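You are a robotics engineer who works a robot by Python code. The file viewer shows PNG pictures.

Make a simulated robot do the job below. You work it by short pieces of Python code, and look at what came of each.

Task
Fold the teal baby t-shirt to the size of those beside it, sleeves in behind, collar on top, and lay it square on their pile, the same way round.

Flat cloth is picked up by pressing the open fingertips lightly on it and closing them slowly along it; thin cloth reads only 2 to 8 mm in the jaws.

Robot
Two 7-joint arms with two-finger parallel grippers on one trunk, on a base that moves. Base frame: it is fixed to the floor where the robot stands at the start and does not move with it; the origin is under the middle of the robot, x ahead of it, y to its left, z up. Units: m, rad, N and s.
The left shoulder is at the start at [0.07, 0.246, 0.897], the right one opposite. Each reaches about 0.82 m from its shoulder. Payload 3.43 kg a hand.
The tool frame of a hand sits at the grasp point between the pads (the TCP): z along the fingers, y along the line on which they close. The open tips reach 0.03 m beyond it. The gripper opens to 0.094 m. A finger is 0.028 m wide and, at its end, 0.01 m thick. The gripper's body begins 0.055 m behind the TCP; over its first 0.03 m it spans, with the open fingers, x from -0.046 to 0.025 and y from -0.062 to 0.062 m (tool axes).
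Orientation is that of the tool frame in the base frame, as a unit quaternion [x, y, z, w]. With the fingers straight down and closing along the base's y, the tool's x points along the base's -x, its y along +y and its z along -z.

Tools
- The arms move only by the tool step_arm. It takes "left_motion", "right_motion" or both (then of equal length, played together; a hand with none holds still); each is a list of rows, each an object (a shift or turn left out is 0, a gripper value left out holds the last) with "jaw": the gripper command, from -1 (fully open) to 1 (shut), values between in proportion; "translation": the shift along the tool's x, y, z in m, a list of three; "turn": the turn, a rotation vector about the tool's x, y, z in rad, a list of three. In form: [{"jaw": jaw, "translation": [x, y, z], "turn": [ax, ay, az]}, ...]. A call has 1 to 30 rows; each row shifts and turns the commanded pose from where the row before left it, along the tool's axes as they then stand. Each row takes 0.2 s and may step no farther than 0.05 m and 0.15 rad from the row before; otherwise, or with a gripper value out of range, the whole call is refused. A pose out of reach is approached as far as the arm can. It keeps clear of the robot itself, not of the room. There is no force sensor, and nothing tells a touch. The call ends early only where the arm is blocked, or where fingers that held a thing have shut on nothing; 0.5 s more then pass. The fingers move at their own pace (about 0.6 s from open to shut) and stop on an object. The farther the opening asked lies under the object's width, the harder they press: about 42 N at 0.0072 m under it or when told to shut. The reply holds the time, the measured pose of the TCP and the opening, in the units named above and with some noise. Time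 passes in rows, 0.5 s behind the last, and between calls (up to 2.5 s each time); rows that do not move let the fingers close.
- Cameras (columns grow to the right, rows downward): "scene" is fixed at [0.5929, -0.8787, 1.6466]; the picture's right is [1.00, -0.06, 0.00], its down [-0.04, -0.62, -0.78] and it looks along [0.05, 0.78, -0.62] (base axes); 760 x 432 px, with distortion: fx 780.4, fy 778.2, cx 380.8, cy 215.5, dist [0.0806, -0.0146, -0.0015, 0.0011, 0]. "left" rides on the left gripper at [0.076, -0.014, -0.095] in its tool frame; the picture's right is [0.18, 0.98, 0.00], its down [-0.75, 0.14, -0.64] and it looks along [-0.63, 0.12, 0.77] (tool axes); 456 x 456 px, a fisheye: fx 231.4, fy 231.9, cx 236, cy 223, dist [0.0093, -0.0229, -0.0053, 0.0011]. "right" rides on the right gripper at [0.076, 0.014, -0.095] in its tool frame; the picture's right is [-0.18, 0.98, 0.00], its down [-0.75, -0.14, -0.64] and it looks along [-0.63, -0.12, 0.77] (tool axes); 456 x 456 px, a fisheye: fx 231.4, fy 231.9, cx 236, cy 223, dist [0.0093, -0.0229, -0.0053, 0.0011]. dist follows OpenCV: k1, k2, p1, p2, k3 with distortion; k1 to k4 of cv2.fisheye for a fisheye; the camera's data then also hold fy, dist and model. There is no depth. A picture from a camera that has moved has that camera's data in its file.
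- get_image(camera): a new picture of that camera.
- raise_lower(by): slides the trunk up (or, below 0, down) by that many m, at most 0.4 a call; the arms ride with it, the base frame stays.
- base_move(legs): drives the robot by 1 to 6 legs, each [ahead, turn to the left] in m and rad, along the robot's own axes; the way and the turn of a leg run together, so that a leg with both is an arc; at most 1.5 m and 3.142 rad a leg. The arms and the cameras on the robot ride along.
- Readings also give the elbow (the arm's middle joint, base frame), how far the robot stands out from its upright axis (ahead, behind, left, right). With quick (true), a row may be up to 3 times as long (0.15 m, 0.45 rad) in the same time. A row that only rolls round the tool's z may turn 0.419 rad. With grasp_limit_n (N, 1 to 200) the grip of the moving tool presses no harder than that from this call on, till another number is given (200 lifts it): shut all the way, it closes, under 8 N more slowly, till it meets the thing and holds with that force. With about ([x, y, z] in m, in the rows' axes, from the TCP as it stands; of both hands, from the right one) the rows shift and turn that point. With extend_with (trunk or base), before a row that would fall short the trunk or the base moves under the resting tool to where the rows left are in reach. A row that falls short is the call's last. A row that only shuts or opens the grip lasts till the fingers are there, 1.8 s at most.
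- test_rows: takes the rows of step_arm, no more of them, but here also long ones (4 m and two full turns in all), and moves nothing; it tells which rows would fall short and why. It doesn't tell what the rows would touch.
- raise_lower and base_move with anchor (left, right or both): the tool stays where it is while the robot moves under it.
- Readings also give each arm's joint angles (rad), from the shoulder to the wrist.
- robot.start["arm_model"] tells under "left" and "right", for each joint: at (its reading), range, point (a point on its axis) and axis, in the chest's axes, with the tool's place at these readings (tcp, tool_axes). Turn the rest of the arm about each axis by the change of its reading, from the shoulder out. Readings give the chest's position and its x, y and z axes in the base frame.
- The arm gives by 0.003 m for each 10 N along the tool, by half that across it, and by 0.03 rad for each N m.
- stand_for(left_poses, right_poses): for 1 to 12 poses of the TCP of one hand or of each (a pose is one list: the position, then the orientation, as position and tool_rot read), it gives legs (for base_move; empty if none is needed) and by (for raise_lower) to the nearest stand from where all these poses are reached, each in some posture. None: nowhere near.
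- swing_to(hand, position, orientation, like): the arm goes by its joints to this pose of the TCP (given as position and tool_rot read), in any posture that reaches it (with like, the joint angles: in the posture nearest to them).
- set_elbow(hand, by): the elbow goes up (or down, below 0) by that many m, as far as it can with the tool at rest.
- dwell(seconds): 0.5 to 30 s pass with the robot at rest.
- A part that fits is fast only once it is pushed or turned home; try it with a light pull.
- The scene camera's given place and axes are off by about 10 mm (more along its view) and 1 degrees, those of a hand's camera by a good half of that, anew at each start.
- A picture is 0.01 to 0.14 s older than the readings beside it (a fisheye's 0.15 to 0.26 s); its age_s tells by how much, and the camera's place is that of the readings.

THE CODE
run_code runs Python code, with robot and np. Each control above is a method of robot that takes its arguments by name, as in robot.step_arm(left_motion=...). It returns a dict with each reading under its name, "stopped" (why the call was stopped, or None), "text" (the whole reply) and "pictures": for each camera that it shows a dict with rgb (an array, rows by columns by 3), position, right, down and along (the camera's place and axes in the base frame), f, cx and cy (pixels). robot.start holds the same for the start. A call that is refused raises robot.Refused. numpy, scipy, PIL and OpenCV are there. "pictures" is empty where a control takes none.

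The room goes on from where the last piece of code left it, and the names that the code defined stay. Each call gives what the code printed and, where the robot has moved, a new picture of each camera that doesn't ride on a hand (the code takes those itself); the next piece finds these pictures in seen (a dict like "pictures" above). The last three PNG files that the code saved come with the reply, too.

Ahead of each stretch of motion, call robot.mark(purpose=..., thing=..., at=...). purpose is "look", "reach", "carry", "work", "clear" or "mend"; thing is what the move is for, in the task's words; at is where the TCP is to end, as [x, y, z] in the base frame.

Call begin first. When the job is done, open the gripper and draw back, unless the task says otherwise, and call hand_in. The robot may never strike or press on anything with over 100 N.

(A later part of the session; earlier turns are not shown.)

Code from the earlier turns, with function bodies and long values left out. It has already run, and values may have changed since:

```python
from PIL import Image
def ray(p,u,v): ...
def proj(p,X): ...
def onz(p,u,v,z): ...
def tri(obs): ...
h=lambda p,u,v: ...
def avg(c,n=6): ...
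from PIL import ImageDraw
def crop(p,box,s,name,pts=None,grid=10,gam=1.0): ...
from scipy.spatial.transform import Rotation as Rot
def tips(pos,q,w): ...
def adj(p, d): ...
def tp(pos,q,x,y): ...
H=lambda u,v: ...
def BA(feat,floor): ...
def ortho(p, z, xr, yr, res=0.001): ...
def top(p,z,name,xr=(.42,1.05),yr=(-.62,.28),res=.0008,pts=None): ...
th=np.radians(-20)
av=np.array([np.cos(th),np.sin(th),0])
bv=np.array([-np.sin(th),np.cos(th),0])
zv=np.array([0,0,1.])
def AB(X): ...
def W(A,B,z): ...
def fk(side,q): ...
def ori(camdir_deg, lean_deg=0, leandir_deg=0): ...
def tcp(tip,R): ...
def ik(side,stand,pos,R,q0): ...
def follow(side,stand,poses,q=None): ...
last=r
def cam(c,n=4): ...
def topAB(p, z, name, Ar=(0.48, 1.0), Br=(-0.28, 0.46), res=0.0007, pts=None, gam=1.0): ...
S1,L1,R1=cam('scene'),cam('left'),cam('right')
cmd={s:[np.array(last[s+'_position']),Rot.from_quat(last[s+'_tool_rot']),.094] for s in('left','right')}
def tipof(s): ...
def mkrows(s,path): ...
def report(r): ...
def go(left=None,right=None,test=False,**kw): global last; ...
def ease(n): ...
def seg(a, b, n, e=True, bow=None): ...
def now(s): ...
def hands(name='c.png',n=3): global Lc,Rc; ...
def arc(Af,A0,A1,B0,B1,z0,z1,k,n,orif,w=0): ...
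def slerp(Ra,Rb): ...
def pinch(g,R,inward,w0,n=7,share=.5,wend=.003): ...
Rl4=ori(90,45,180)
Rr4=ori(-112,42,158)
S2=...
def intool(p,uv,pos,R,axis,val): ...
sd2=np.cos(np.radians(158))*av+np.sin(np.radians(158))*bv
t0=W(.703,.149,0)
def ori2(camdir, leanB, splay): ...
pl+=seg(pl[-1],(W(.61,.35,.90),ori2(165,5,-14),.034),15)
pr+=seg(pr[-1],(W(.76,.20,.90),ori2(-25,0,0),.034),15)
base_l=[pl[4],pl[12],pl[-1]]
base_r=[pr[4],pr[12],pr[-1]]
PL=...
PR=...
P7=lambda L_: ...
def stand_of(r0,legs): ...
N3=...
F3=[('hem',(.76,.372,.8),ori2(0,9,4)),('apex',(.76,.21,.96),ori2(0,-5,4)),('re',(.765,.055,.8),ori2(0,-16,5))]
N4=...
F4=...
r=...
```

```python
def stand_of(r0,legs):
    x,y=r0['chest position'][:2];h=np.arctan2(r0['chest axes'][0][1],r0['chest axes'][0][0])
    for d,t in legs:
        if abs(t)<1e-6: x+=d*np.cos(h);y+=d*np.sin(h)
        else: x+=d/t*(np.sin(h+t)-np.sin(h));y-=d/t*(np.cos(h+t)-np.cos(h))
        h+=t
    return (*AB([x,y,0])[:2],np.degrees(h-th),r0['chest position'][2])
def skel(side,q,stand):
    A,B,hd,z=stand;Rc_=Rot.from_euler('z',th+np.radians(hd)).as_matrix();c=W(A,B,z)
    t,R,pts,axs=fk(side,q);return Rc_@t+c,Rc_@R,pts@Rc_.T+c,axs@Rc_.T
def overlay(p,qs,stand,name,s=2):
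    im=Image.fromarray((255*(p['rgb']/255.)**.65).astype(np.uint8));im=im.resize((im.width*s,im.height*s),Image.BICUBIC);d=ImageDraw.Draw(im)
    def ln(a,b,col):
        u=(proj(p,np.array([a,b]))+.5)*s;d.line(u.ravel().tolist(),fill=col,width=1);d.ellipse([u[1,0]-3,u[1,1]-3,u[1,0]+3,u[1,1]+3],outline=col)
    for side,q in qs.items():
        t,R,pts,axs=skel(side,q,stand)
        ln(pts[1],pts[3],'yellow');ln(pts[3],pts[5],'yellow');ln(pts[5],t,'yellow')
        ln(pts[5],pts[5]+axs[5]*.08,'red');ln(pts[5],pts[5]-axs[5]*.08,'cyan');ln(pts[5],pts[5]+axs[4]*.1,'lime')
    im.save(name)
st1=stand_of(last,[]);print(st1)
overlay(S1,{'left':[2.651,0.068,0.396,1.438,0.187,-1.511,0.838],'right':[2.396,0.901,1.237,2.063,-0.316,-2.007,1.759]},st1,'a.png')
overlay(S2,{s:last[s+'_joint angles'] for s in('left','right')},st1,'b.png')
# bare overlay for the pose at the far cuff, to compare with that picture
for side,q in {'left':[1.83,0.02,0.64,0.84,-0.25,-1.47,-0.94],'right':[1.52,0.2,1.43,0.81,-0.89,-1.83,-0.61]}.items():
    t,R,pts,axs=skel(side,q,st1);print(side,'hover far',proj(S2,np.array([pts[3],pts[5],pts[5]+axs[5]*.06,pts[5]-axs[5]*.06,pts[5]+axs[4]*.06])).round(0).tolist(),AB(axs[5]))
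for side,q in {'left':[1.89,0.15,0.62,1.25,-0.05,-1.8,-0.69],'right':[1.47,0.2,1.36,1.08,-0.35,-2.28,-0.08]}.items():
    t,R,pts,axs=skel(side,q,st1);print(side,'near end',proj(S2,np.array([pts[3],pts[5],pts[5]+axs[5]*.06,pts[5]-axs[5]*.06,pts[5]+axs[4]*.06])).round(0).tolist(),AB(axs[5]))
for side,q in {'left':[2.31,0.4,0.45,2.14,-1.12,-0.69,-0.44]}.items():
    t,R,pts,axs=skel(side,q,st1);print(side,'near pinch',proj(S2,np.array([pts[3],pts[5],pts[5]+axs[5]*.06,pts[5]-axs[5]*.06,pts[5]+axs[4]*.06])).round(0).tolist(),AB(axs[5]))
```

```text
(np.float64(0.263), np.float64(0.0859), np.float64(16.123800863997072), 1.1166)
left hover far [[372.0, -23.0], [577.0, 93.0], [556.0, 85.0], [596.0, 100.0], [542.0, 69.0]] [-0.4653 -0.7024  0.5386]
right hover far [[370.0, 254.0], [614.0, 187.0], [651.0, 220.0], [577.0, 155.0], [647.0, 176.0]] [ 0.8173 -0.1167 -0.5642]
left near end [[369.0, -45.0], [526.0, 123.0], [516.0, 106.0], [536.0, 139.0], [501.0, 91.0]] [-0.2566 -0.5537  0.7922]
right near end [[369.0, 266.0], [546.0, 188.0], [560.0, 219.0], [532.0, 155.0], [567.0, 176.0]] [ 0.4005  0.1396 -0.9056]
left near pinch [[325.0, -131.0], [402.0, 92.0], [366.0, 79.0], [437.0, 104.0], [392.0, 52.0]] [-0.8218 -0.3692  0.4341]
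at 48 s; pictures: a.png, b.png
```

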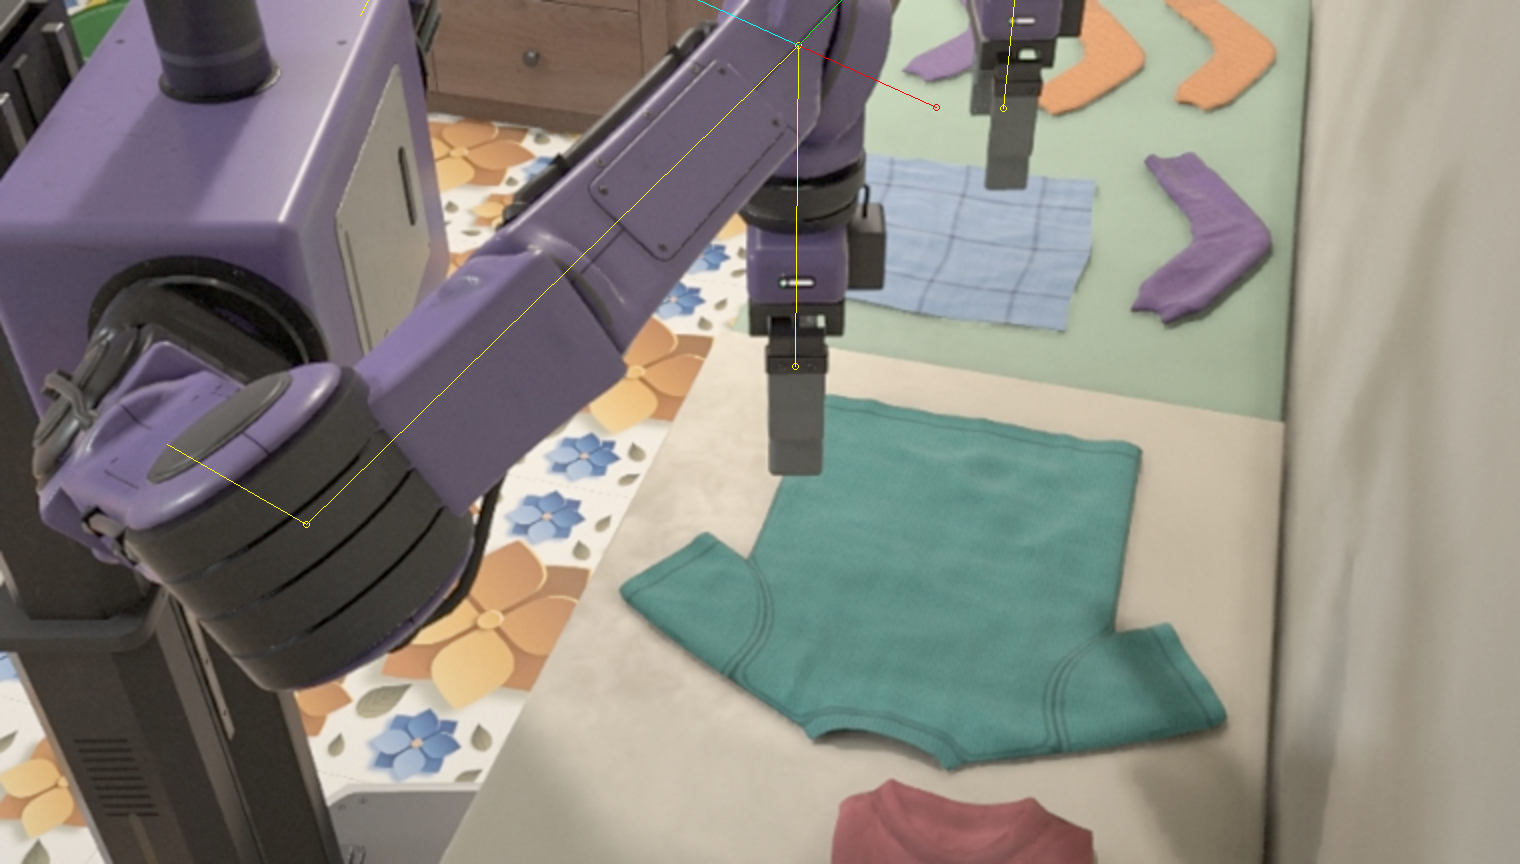

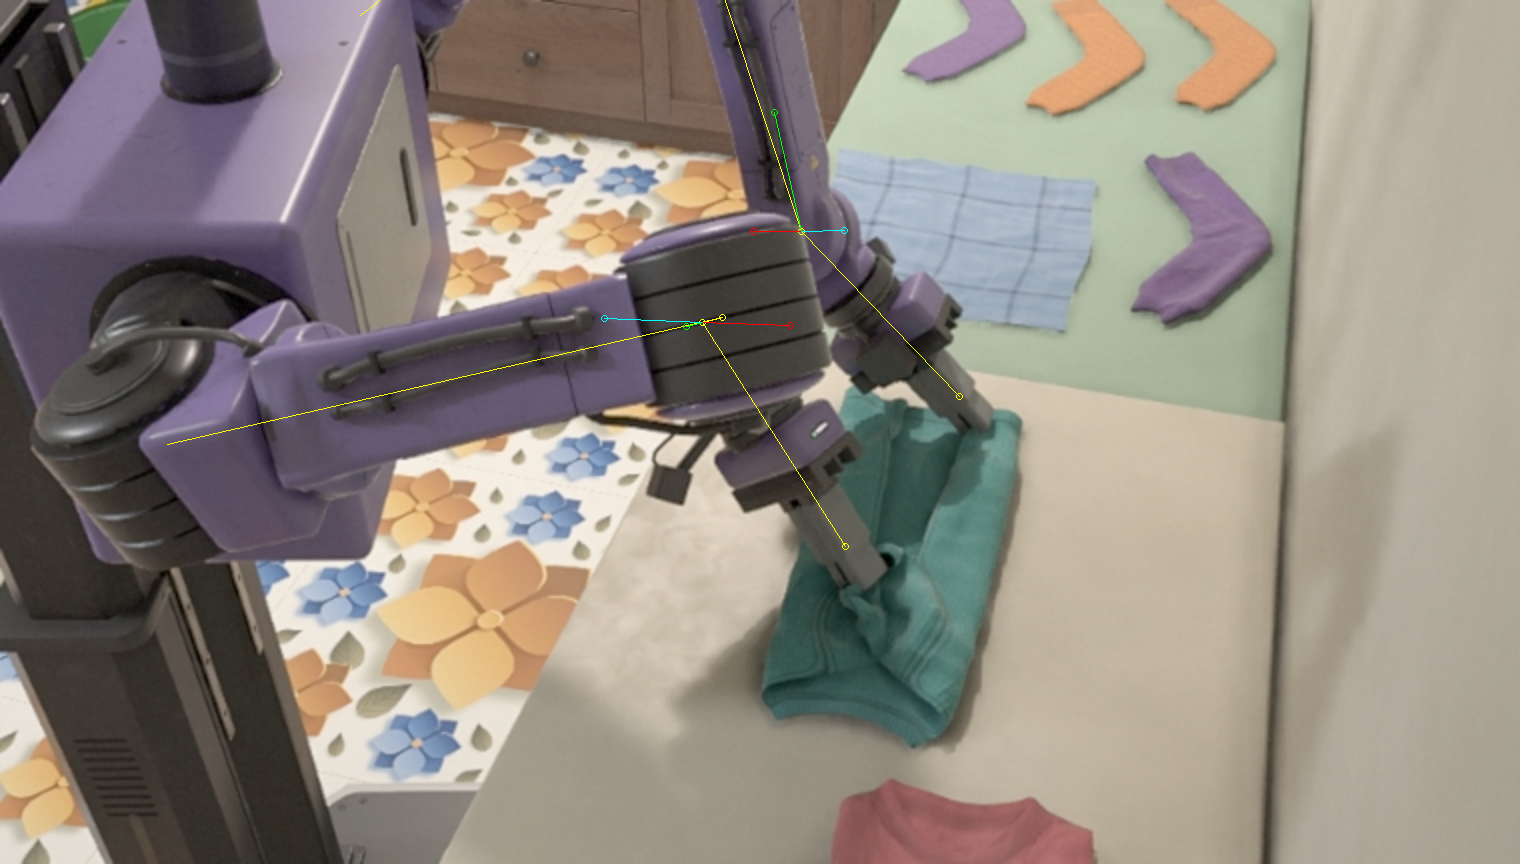

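```python
import time
def emu(stand,poses):
    cur=stand_of(last,[])
    Rd=Rot.from_euler('z',np.radians(cur[2]-stand[2]));c0=W(stand[0],stand[1],stand[3]);c1=W(cur[0],cur[1],cur[3])
    return [(c1+Rd.apply(W(*t)-c0),Rd*R,.03) for n,t,R in poses]
def tq(side,path):
    rows,_=mkrows(side,path);return robot.test_rows(**{side+'_motion':rows})['text']
N3=[('hem',(.657,.372,.8),ori2(180,9,-7)),('up',(.657,.31,.92),ori2(180,3,-7)),('apex',(.657,.21,.96),ori2(180,-5,-7)),('dn',(.662,.11,.91),ori2(180,-12,-7)),('re',(.668,.058,.8),ori2(180,-15,-8))]
F3=[('hem',(.76,.372,.8),ori2(0,9,6)),('up',(.76,.31,.92),ori2(0,3,6)),('apex',(.76,.21,.96),ori2(0,-5,6)),('dn',(.762,.11,.91),ori2(0,-12,6)),('re',(.765,.058,.8),ori2(0,-15,7))]
t0=time.time()
for d in(0,.04):
  for hd in(8,16,24,32):
    for dz in(0,.12):
        stand=(.263+.96*d,.086+.28*d,hd,1.117+dz)
        a=tq('left',base_l+emu(stand,N3));b=tq('right',base_r+emu(stand,F3))
        print(d,hd,dz,'L:',a[:120],'| R:',b[:110])
print(time.time()-t0)
```

```text
0 8 0 L: left hand would fall short: row 7, 8 (row 7: the arm would meet the other arm; short by 0.113 m and 0.122 rad; the last  | R: right hand would fall short: row 4, 5 (row 4: joint 2 at its end (1 is at the shoulder); short by 0.096 m and 
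0 8 0.12 L: left hand would fall short: row 6, 7, 8 (row 6: the arm would meet the other arm; short by 0.031 m and 0.035 rad; the la | R: right hand would fall short: row 4, 5 (row 4: the arm would meet the robot's body; short by 0.135 m and 0.244 
0 16 0 L: left hand would fall short: row 6, 7, 8 (row 6: the arm would meet the robot's body; short by 0.034 m and 0.035 rad; no  | R: right hand would fall short: row 4, 5 (row 4: joint 2 at its end (1 is at the shoulder); short by 0.05 m and 0
0 16 0.12 L: left hand would fall short: row 6, 7, 8 (row 6: the arm would meet the other arm; short by 0.071 m and 0.087 rad; no cle | R: right hand would fall short: row 4, 5 (row 4: joint 2 at its end (1 is at the shoulder); short by 0.09 m and 0
0 24 0 L: left hand would fall short: row 6, 7, 8 (row 6: the arm would meet the robot's body; short by 0.067 m and 0.087 rad; no  | R: right hand would fall short: row 4 (row 4: the arm would meet the robot's body; short by 0.011 m and 0.017 rad
0 24 0.12 L: left hand would fall short: row 6, 7, 8 (row 6: the arm would meet the other arm; short by 0.096 m and 0.122 rad; no cle | R: right hand would fall short: row 4, 5 (row 4: the arm is stretched; short by 0.05 m and 0.07 rad; another post
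0 32 0 L: left hand would fall short: row 5, 6, 7, 8 (row 5: the arm would meet the robot's body; short by 0.064 m and 0.052 rad;  | R: every row is in reach
0 32 0.12 L: left hand would fall short: row 5, 6, 7, 8 (row 5: the arm would meet the other arm; short by 0.02 m and 0.017 rad; no c | R: right hand would fall short: row 4 (row 4: the arm is stretched; short by 0.008 m and 0.0 rad; another posture
0.04 8 0 L: left hand would fall short: row 6, 7, 8 (row 6: the arm would meet the other arm; short by 0.054 m and 0.07 rad; the las | R: right hand would fall short: row 4, 5 (row 4: joint 2 at its end (1 is at the shoulder); short by 0.072 m and 
0.04 8 0.12 L: left hand would fall short: row 6, 7, 8 (row 6: the arm would meet the other arm; short by 0.056 m and 0.07 rad; the las | R: right hand would fall short: row 4, 5 (row 4: the arm would meet the other arm; short by 0.14 m and 0.262 rad;
0.04 16 0 L: left hand would fall short: row 6, 7, 8 (row 6: the arm would meet the other arm; short by 0.11 m and 0.14 rad; no clear | R: right hand would fall short: row 4 (row 4: joint 2 at its end (1 is at the shoulder); short by 0.025 m and 0.0
0.04 16 0.12 L: left hand would fall short: row 6, 7, 8 (row 6: the arm would meet the other arm; short by 0.099 m and 0.122 rad; no cle | R: right hand would fall short: row 4, 5 (row 4: the arm would meet the other arm; short by 0.087 m and 0.14 rad;
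0.04 24 0 L: left hand would fall short: row 5, 6, 7, 8 (row 5: the arm would meet the other arm; short by 0.046 m and 0.035 rad; no  | R: every row is in reach
0.04 24 0.12 L: left hand would fall short: row 5, 6, 7, 8 (row 5: the arm would meet the other arm; short by 0.016 m and 0.017 rad; no  | R: right hand would fall short: row 4 (row 4: the arm would meet the robot's body; short by 0.017 m and 0.017 rad
0.04 32 0 L: left hand would fall short: row 5, 6, 7, 8 (row 5: the arm would meet the robot's body; short by 0.114 m and 0.087 rad;  | R: every row is in reach
0.04 32 0.12 L: left hand would fall short: row 5, 6, 7, 8 (row 5: the arm would meet the robot's body; short by 0.111 m and 0.087 rad;  | R: every row is in reach
58.05627799034119
at 52 s; pictures: scene
```

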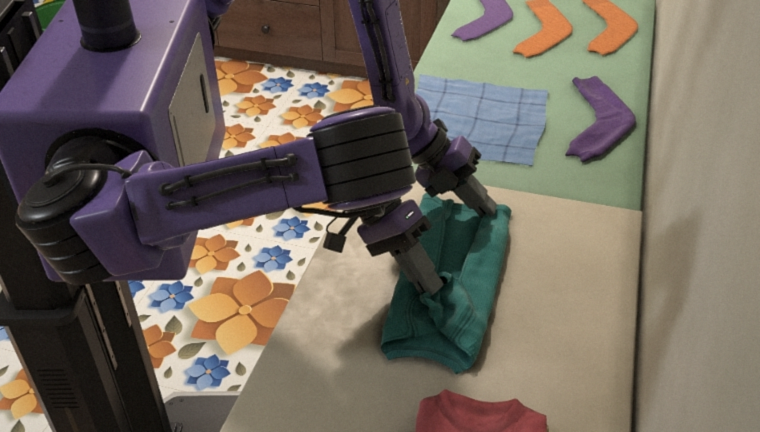

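```python
pl=pl[:5];pr=pr[:5]
Rn=ori2(180,9,-7);Rf=ori2(0,9,6)
turn=Rot.from_euler('z',np.radians(-16))
pl+=seg(pl[-1],(W(.657,.375,.865),Rn,.034),17,bow=zv*.025);pr+=seg(pr[-1],(W(.825,.185,.88),turn*Rf,.034),17,bow=zv*.02)
r=go(pl,pr,test=True)
if 'every row' in r['text']:
    robot.mark(purpose='clear',thing='teal baby t-shirt: far side',at=tcp(pl[-1][0],pl[-1][1]).tolist())
    r=go(pl,pr)
    hands();S2=cam('scene')
    topAB(S2,.81,'a.png',Ar=(.55,.9),Br=(-.05,.46),res=.0005,gam=.8)
    topAB(Lc,.81,'b.png',Ar=(.58,.85),Br=(0,.42),res=.0004,gam=.7)
```

```text
max step 0.019849433241279166 0.14786700687787768 [22, 22]
every row is in reach
t 60.0 stopped None
left tip [0.6581 0.3747 0.8645] err mm [ 1.1 -0.3 -0.5] rot err 0.005 w 0.0351 q [ 2.61 -0.21  0.01  2.05  0.85 -0.65 -0.56] elbow [0.44 0.33 1.34]
right tip [0.8255 0.1849 0.8797] err mm [ 0.5 -0.1 -0.3] rot err 0.005 w 0.0353 q [ 1.55  0.19  1.54  1.03 -0.77 -2.11 -1.01] elbow [ 0.68 -0.08  1.11]
at 60 s; pictures: scene, c.png, a.png, b.png
```

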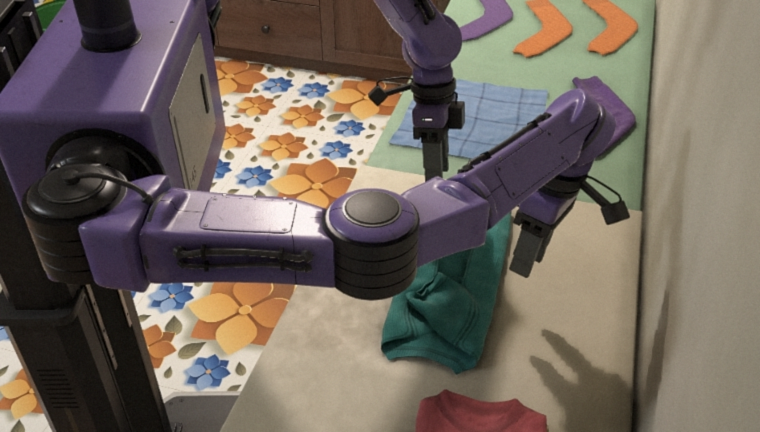

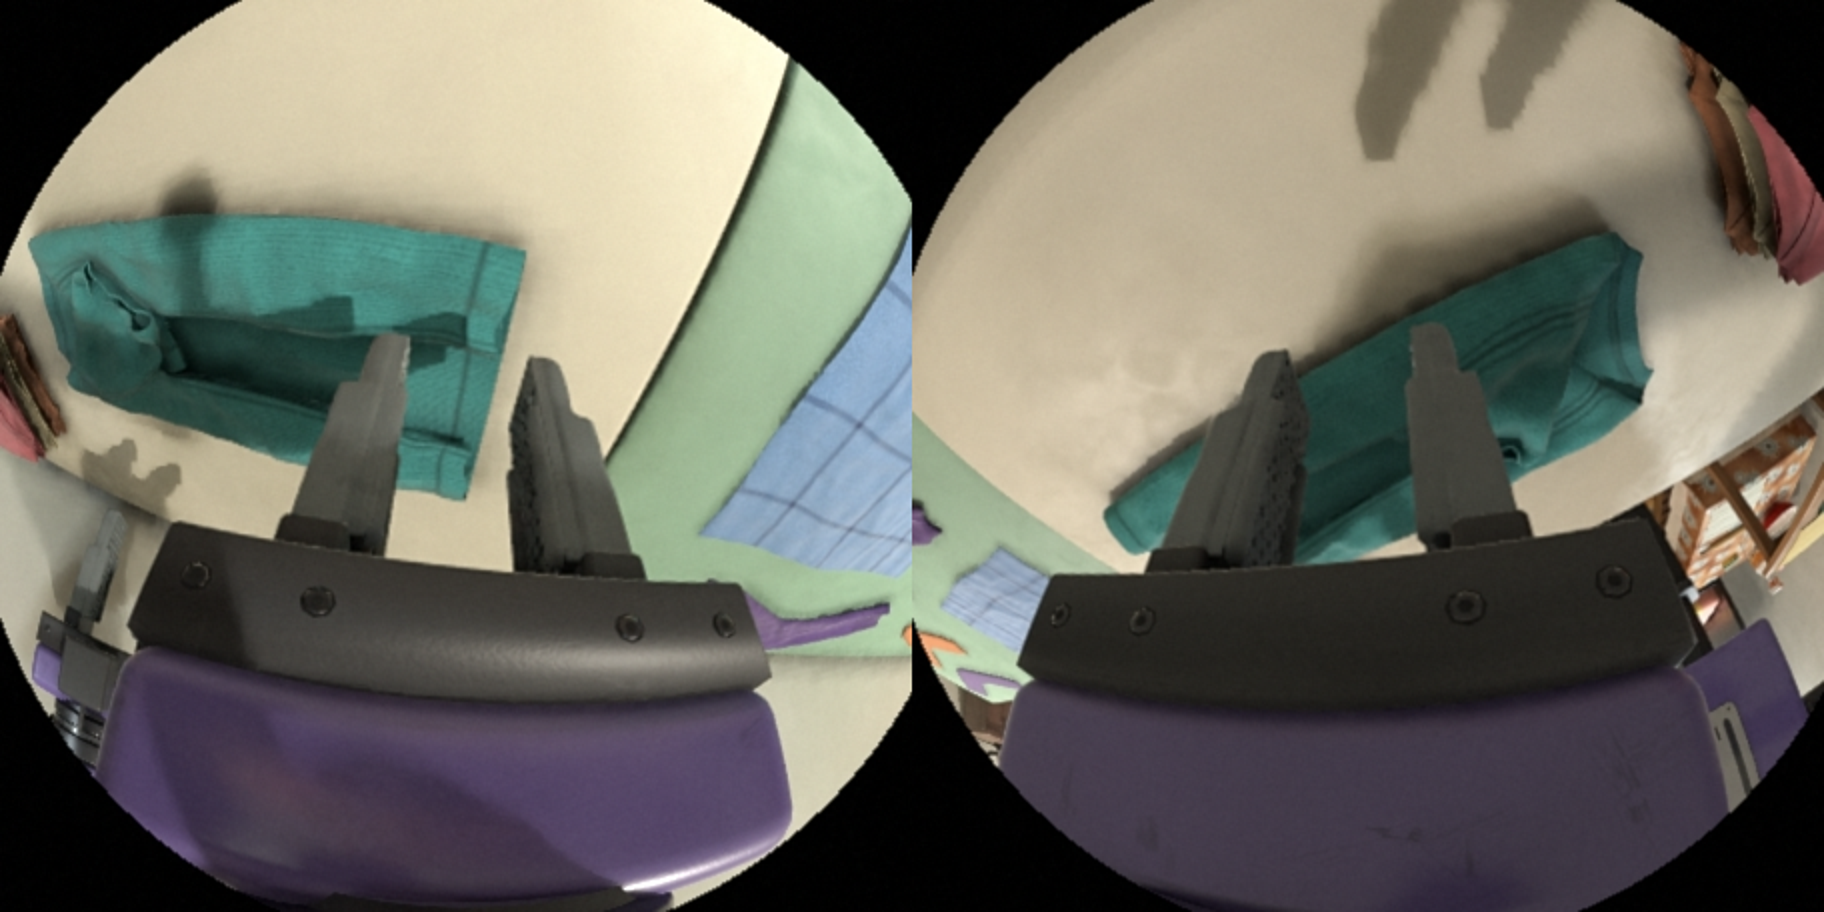

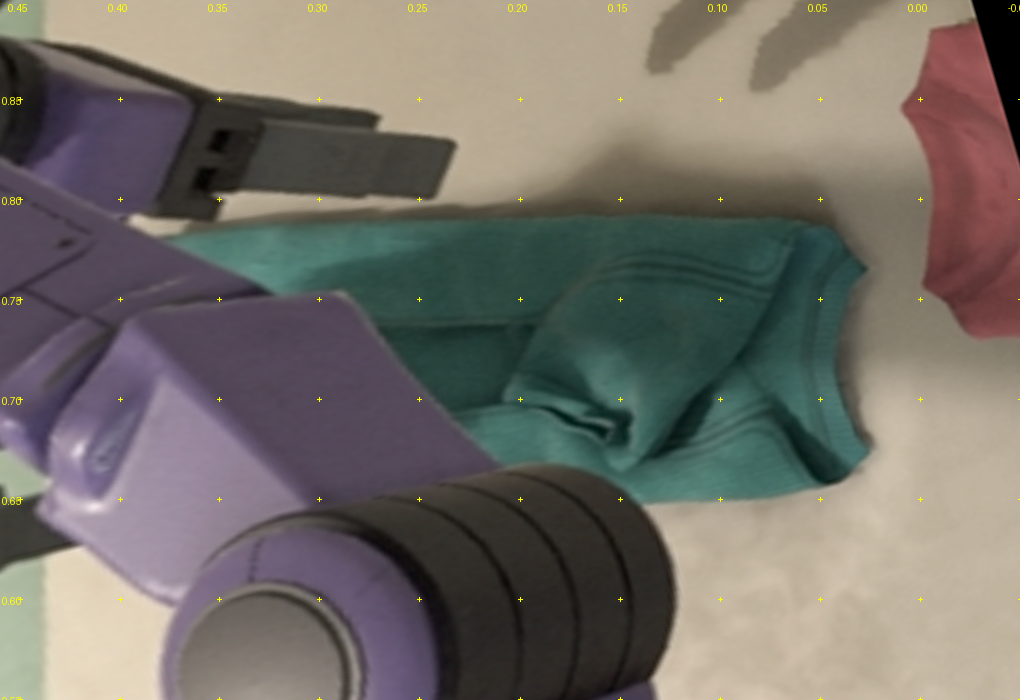

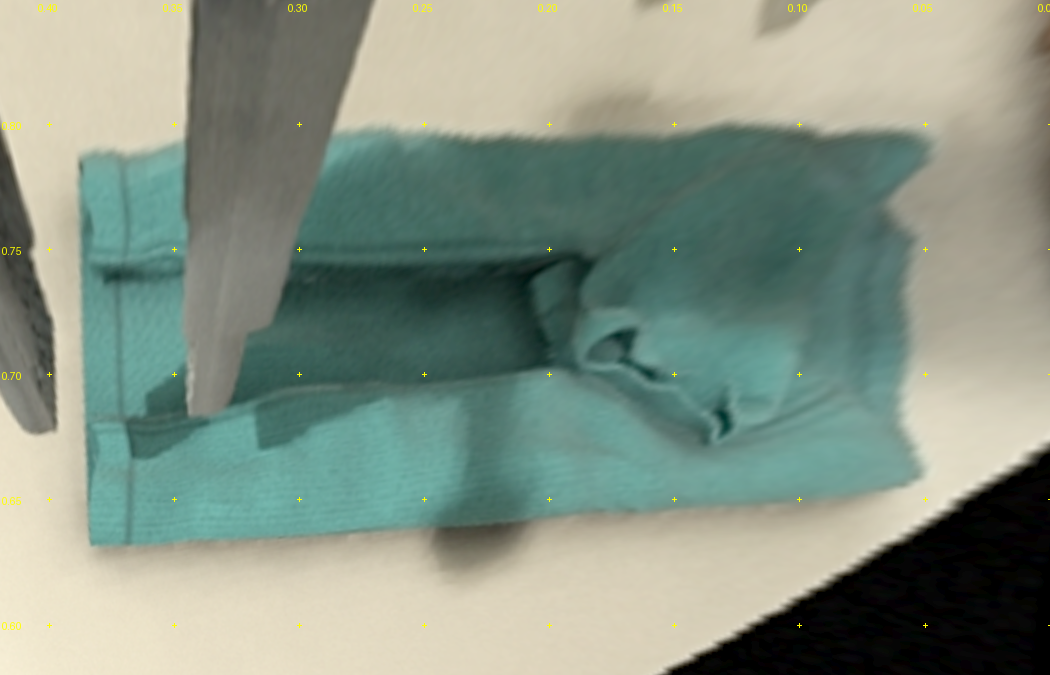

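```python
robot.mark(purpose='reach',thing='teal baby t-shirt: both hem corners',at=tcp(W(.76,.372,.8),Rf).tolist())
r=robot.set_elbow(hand='left',by=-.2);last=r;report(r)
```

```text
t 62.5 stopped None
left tip [0.658  0.3747 0.8639] err mm [ 1.  -0.3 -1.1] rot err 0.003 w 0.0351 q [ 2.13  0.87  0.83  2.05 -1.02 -1.12  1.02] elbow [0.38 0.59 1.21]
right tip [0.8256 0.1848 0.8795] err mm [ 0.6 -0.2 -0.5] rot err 0.002 w 0.0353 q [ 1.55  0.19  1.54  1.03 -0.78 -2.1  -1.01] elbow [ 0.68 -0.08  1.11]
at 63 s; pictures: scene
```

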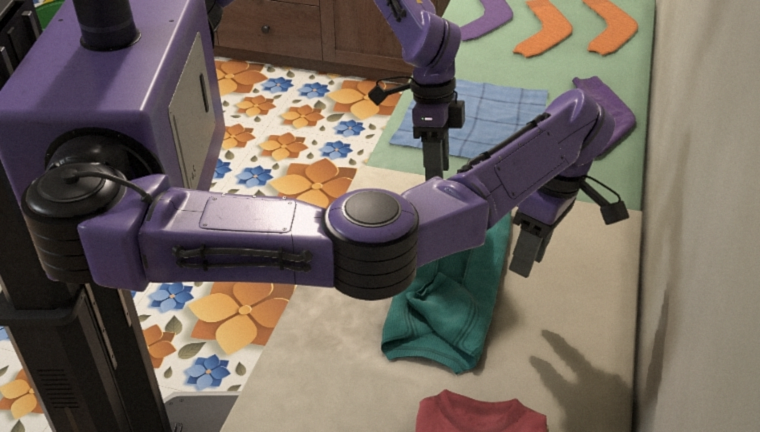

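```python
def tb(l,r_):
    a,_=mkrows('left',l);b,_=mkrows('right',r_);return robot.test_rows(left_motion=a,right_motion=b)['text']
for stand in [(.283,.092,27,1.117),(.283,.092,31,1.117),(.263,.086,33,1.117)]:
    print(stand,tb(emu(stand,N3),emu(stand,F3))[:420])
for stand in [(.283,.092,10,1.117),(.283,.092,3,1.117),(.30,.092,-3,1.117)]:
    print(stand,tb(emu(stand,N3[2:]+N4[1:]),emu(stand,F3[2:]+F4[1:]))[:520])
```

```text
(0.283, 0.092, 27, 1.117) left hand would fall short: row 5 (row 5: the arm would meet the robot's body; short by 0.035 m and 0.017 rad; no clear posture reaches the last pose from here; it does with the tool turned by [-0.209, 0.14, -0.035] rad about the base axes; with extend_with the robot looks for a place from which the rows are in reach)
(0.283, 0.092, 31, 1.117) left hand would fall short: row 5 (row 5: joint 2 at its end (1 is at the shoulder); short by 0.072 m and 0.035 rad; no clear posture reaches the last pose from here; it does with the tool turned by [-0.209, 0.157, -0.035] rad about the base axes; with extend_with the robot looks for a place from which the rows are in reach)
(0.263, 0.086, 33, 1.117) left hand would fall short: row 5 (row 5: joint 2 at its end (1 is at the shoulder); short by 0.1 m and 0.035 rad; no clear posture reaches the last pose from here; it does with the tool turned by [-0.401, 0.332, -0.07] rad about the base axes; with extend_with the robot looks for a place from which the rows are in reach)
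(0.283, 0.092, 10, 1.117) left hand would fall short: row 5 (row 5: joint 2 at its end (1 is at the shoulder); short by 0.035 m and 0.052 rad; another posture of the arm reaches the last pose; with extend_with the robot looks for a place from which the rows are in reach)
(0.283, 0.092, 3, 1.117) left hand would fall short: row 5 (row 5: the arm would meet the other arm; short by 0.015 m and 0.017 rad; another posture of the arm reaches the last pose; with extend_with the robot looks for a place from which the rows are in reach)
(0.3, 0.092, -3, 1.117) left hand would fall short: row 5 (row 5: the arm would meet the other arm; short by 0.016 m and 0.035 rad; another posture of the arm reaches the last pose; with extend_with the robot looks for a place from which the rows are in reach)
at 63 s; pictures: scene
```

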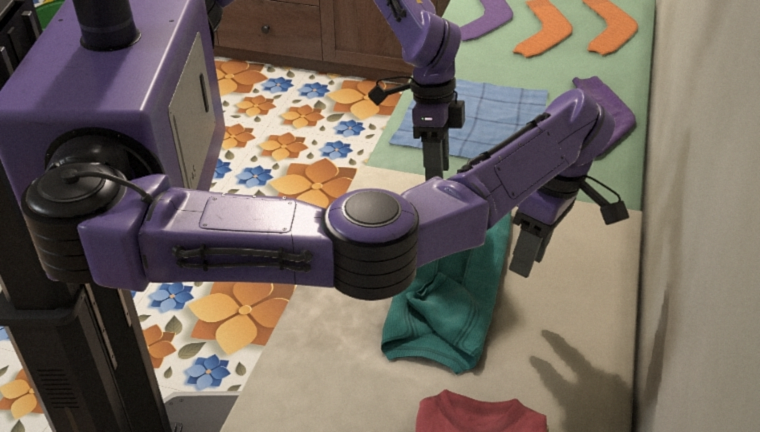

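```python
def resync(r,sides=('left','right')):
    for s in sides: cmd[s]=[np.array(r[s+'_position']),Rot.from_quat(r[s+'_tool_rot']),cmd[s][2]]
r=robot.base_move(legs=[[.022,.20]],anchor='left');last=r;report(r);resync(r);print(stand_of(r,[]))
hands();S2=cam('scene')
topAB(Lc,.805,'a.png',Ar=(.6,.82),Br=(.27,.42),res=.0002,gam=.7)
topAB(Rc,.805,'b.png',Ar=(.6,.82),Br=(.0,.42),res=.0004,gam=.7)
```

```text
t 65.4 stopped None
left tip [0.6555 0.3775 0.8644] err mm [-1.5  2.5 -0.6] rot err 0.011 w 0.0351 q [ 2.04  0.58  0.95  1.92 -0.94 -1.09  0.95] elbow [0.37 0.58 1.22]
right tip [0.8138 0.3069 0.8798] err mm [-11.2 121.9  -0.2] rot err 0.208 w 0.0353 q [ 1.55  0.19  1.55  1.02 -0.78 -2.11 -1.01] elbow [0.73 0.02 1.11]
(np.float64(0.2829), np.float64(0.0944), np.float64(27.995597858068198), 1.1165)
at 65 s; pictures: scene, c.png, a.png, b.png
```

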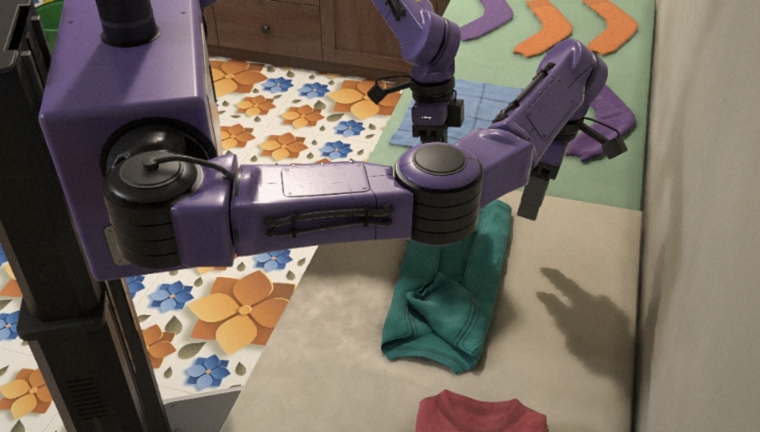

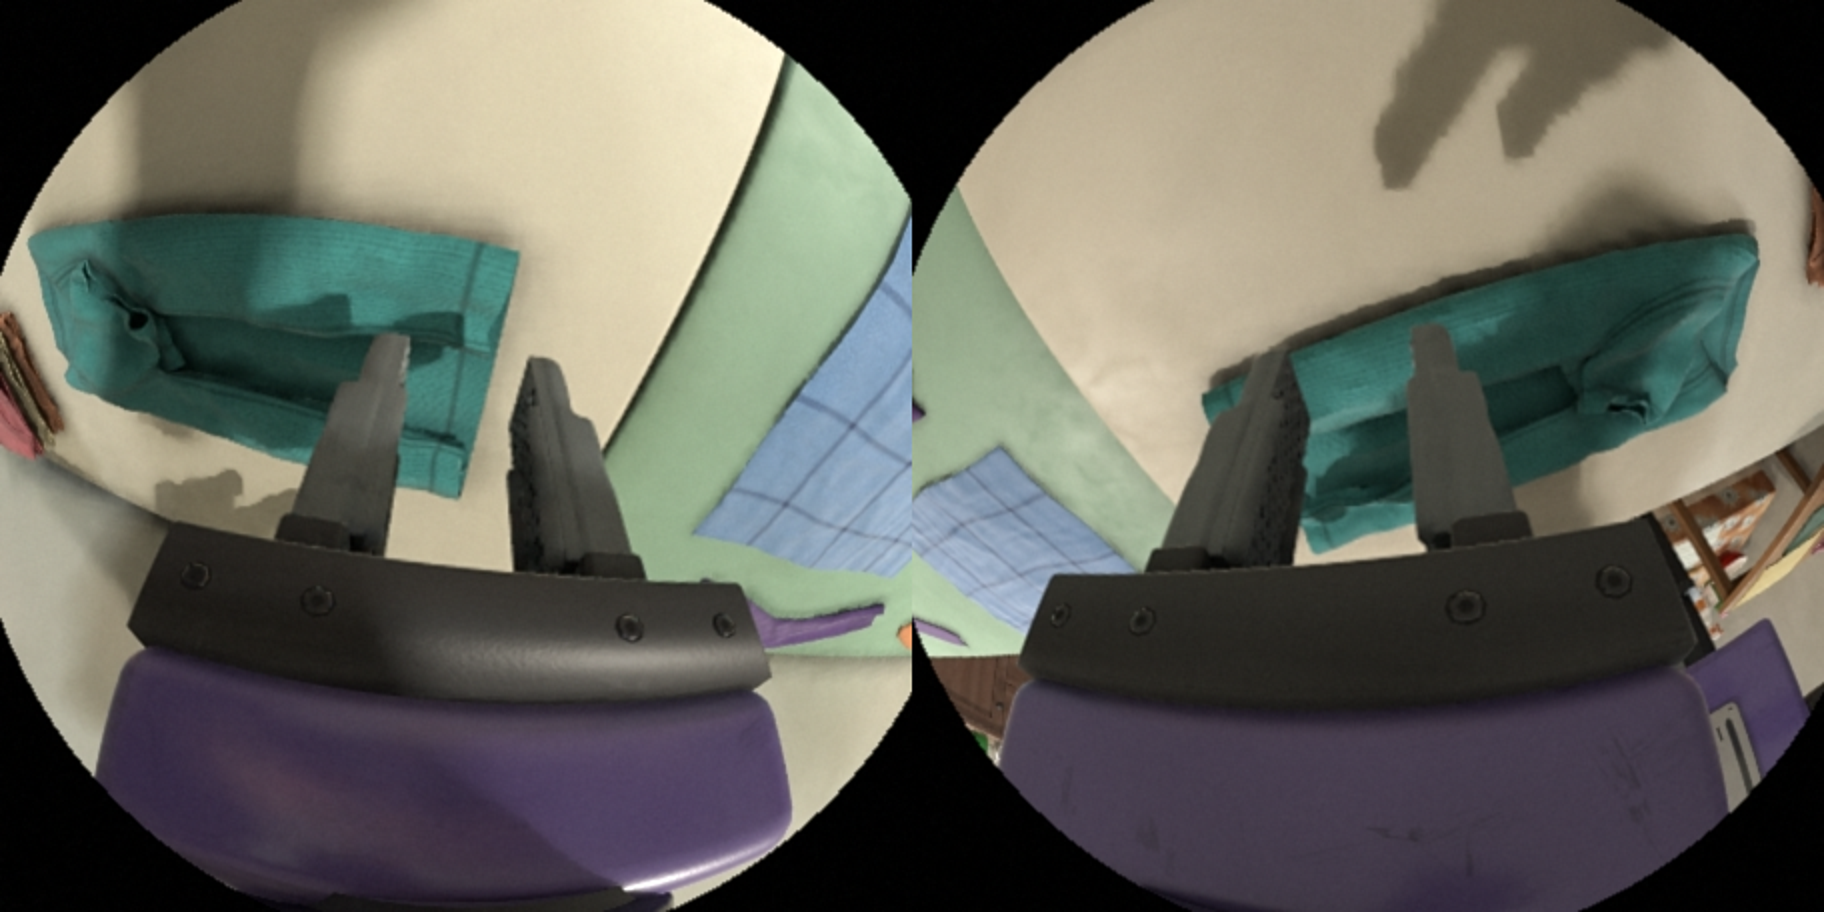

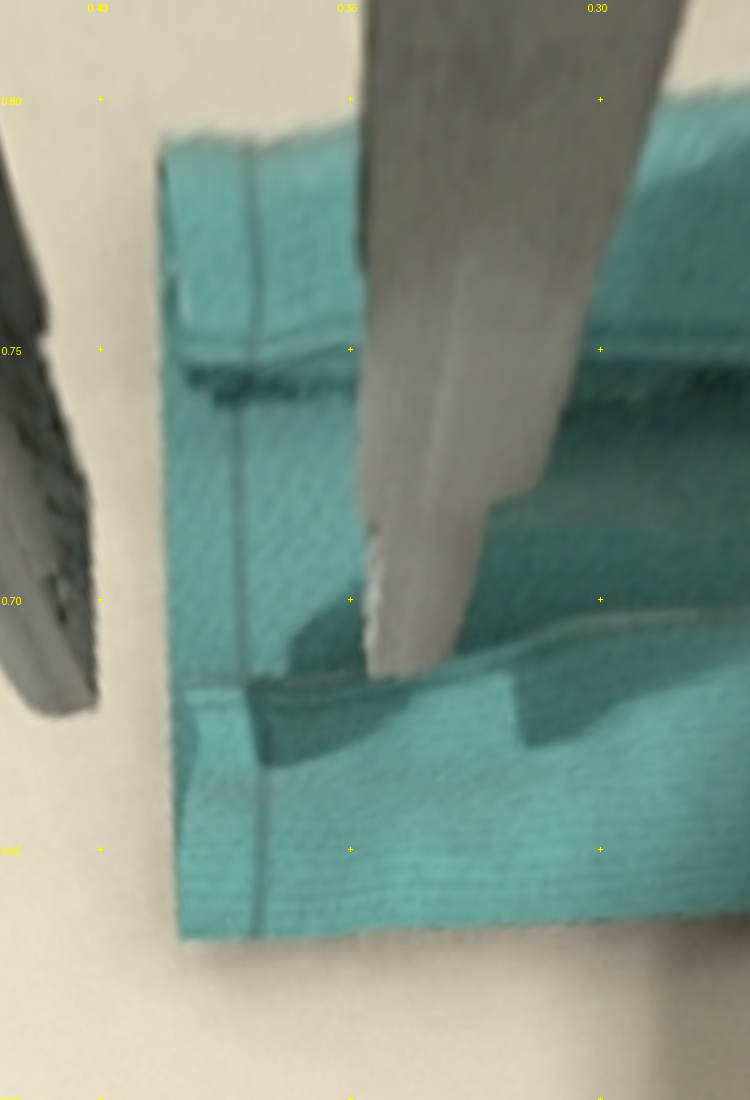

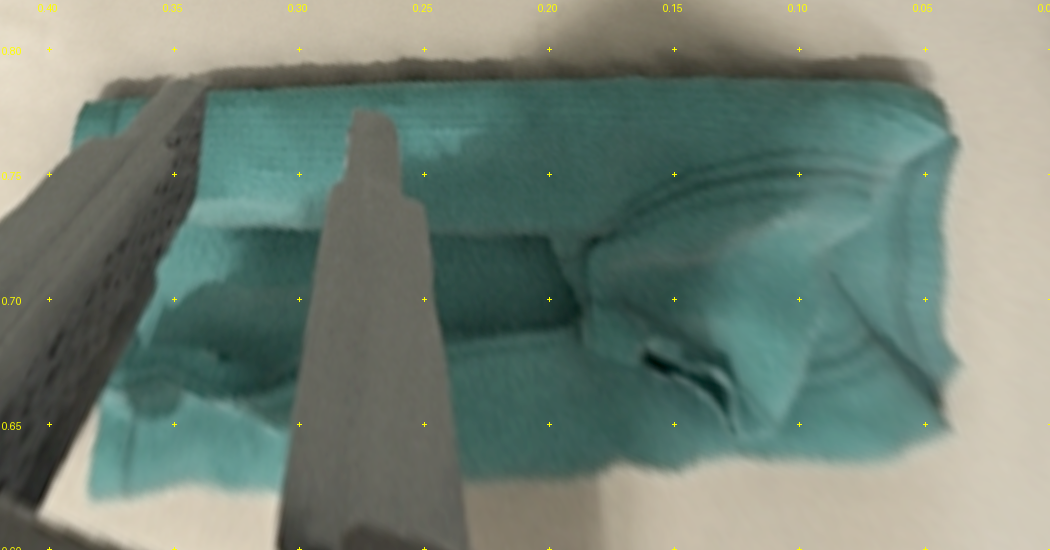

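```python
gl=W(.655,.372,.8038);gr=W(.758,.375,.8036)
pl=seg(now('left'),(gl+zv*.03,Rn,.035),6,e=False)+seg((gl+zv*.03,Rn,.035),(gl,Rn,.035),4)
pr=seg(now('right'),(gr+zv*.03,Rf,.035),6,e=False,bow=zv*.005)+seg((gr+zv*.03,Rf,.035),(gr,Rf,.035),4)
r=go(pl,pr,test=True)
if 'every row' in r['text']:
    r=go(pl,pr);hands()
```

```text
max step 0.0180793428917912 0.011951187860481117 [10, 10]
every row is in reach
t 67.8 stopped None
left tip [0.6554 0.3721 0.8053] err mm [0.4 0.1 1.5] rot err 0.003 w 0.0351 q [ 1.92  0.53  0.9   1.89 -1.09 -0.97  0.95] elbow [0.39 0.57 1.19]
right tip [0.7585 0.3747 0.8056] err mm [ 0.5 -0.3  2. ] rot err 0.002 w 0.0353 q [ 1.42 -0.09  1.51  0.76 -0.94 -1.96 -1.14] elbow [0.68 0.09 1.07]
at 68 s; pictures: scene, c.png
```

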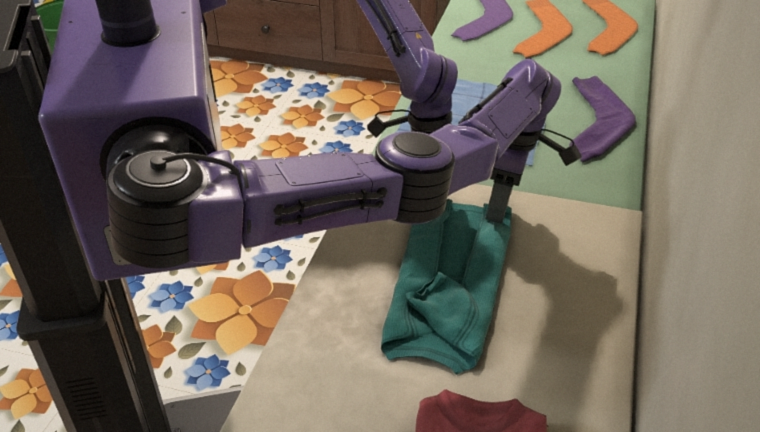

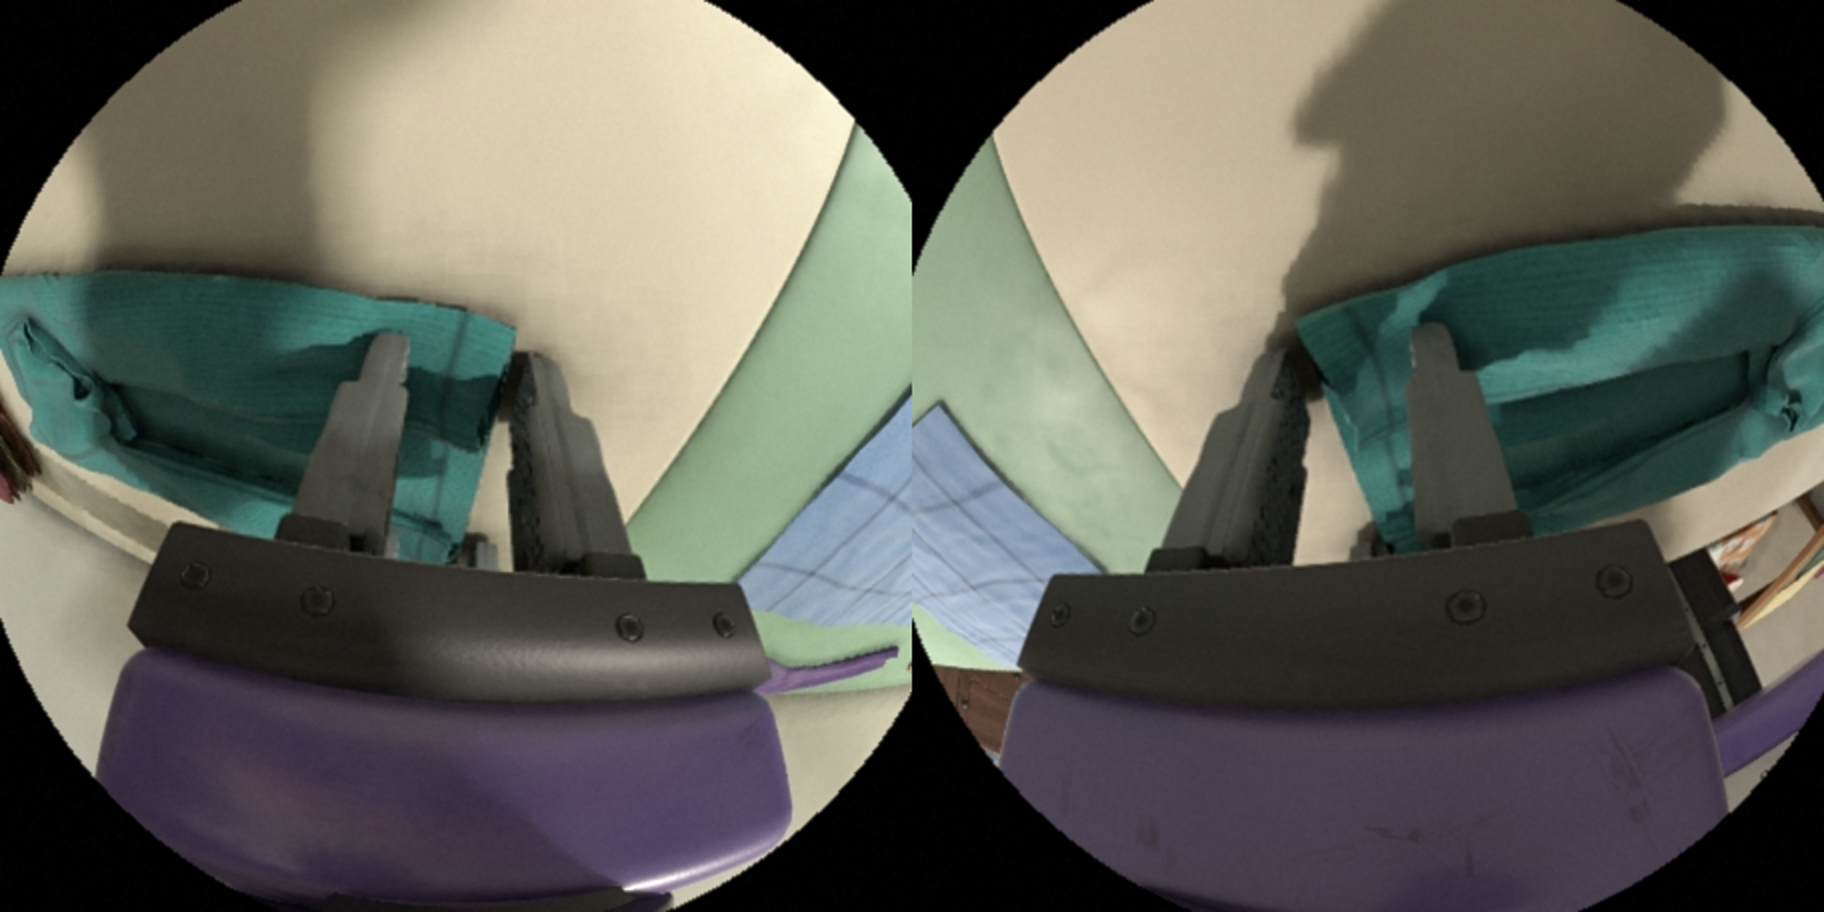

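```python
def pinch2(g,R,inward,w0,n,share,dz):
    return [(g+inward*share*w0*i/n+zv*dz*i/n,R,w0*(1-i/n)) for i in range(1,n+1)]
pl=pinch2(gl,Rn,-bv,.035,8,.12,-.0008);pr=pinch2(gr,Rf,-bv,.035,8,.12,-.0006)
r=go(pl,pr);hands();S2=cam('scene')
topAB(S2,.805,'a.png',Ar=(.55,.9),Br=(-.05,.46),res=.0005,gam=.8)
im=Image.new('RGB',(1760,800))
crop(Lc,(180,130,290,230),8,'t1.png',gam=.6);crop(Rc,(160,130,270,230),8,'t2.png',gam=.5)
im.paste(Image.open('t1.png'),(0,0));im.paste(Image.open('t2.png'),(880,0));hands();topAB(S2,.805,'a.png',Ar=(.55,.9),Br=(-.05,.46),res=.0005,gam=.8);im.save('b.png')
```

```text
t 72.1 stopped stopped in row 7 (left hand): the held thing left the tool; the commanded pose is now the measured one
left tip [0.655  0.3682 0.8041] err mm [0.  0.4 1.1] rot err 0.003 w 0.005 q [ 1.93  0.52  0.89  1.89 -1.1  -0.96  0.96] elbow [0.39 0.57 1.19]
right tip [0.7579 0.3716 0.8052] err mm [-0.1  0.8  2.2] rot err 0.003 w 0.0048 q [ 1.42 -0.08  1.5   0.79 -0.93 -1.96 -1.13] elbow [0.68 0.09 1.07]
at 72 s; pictures: scene, c.png, a.png, b.png
```

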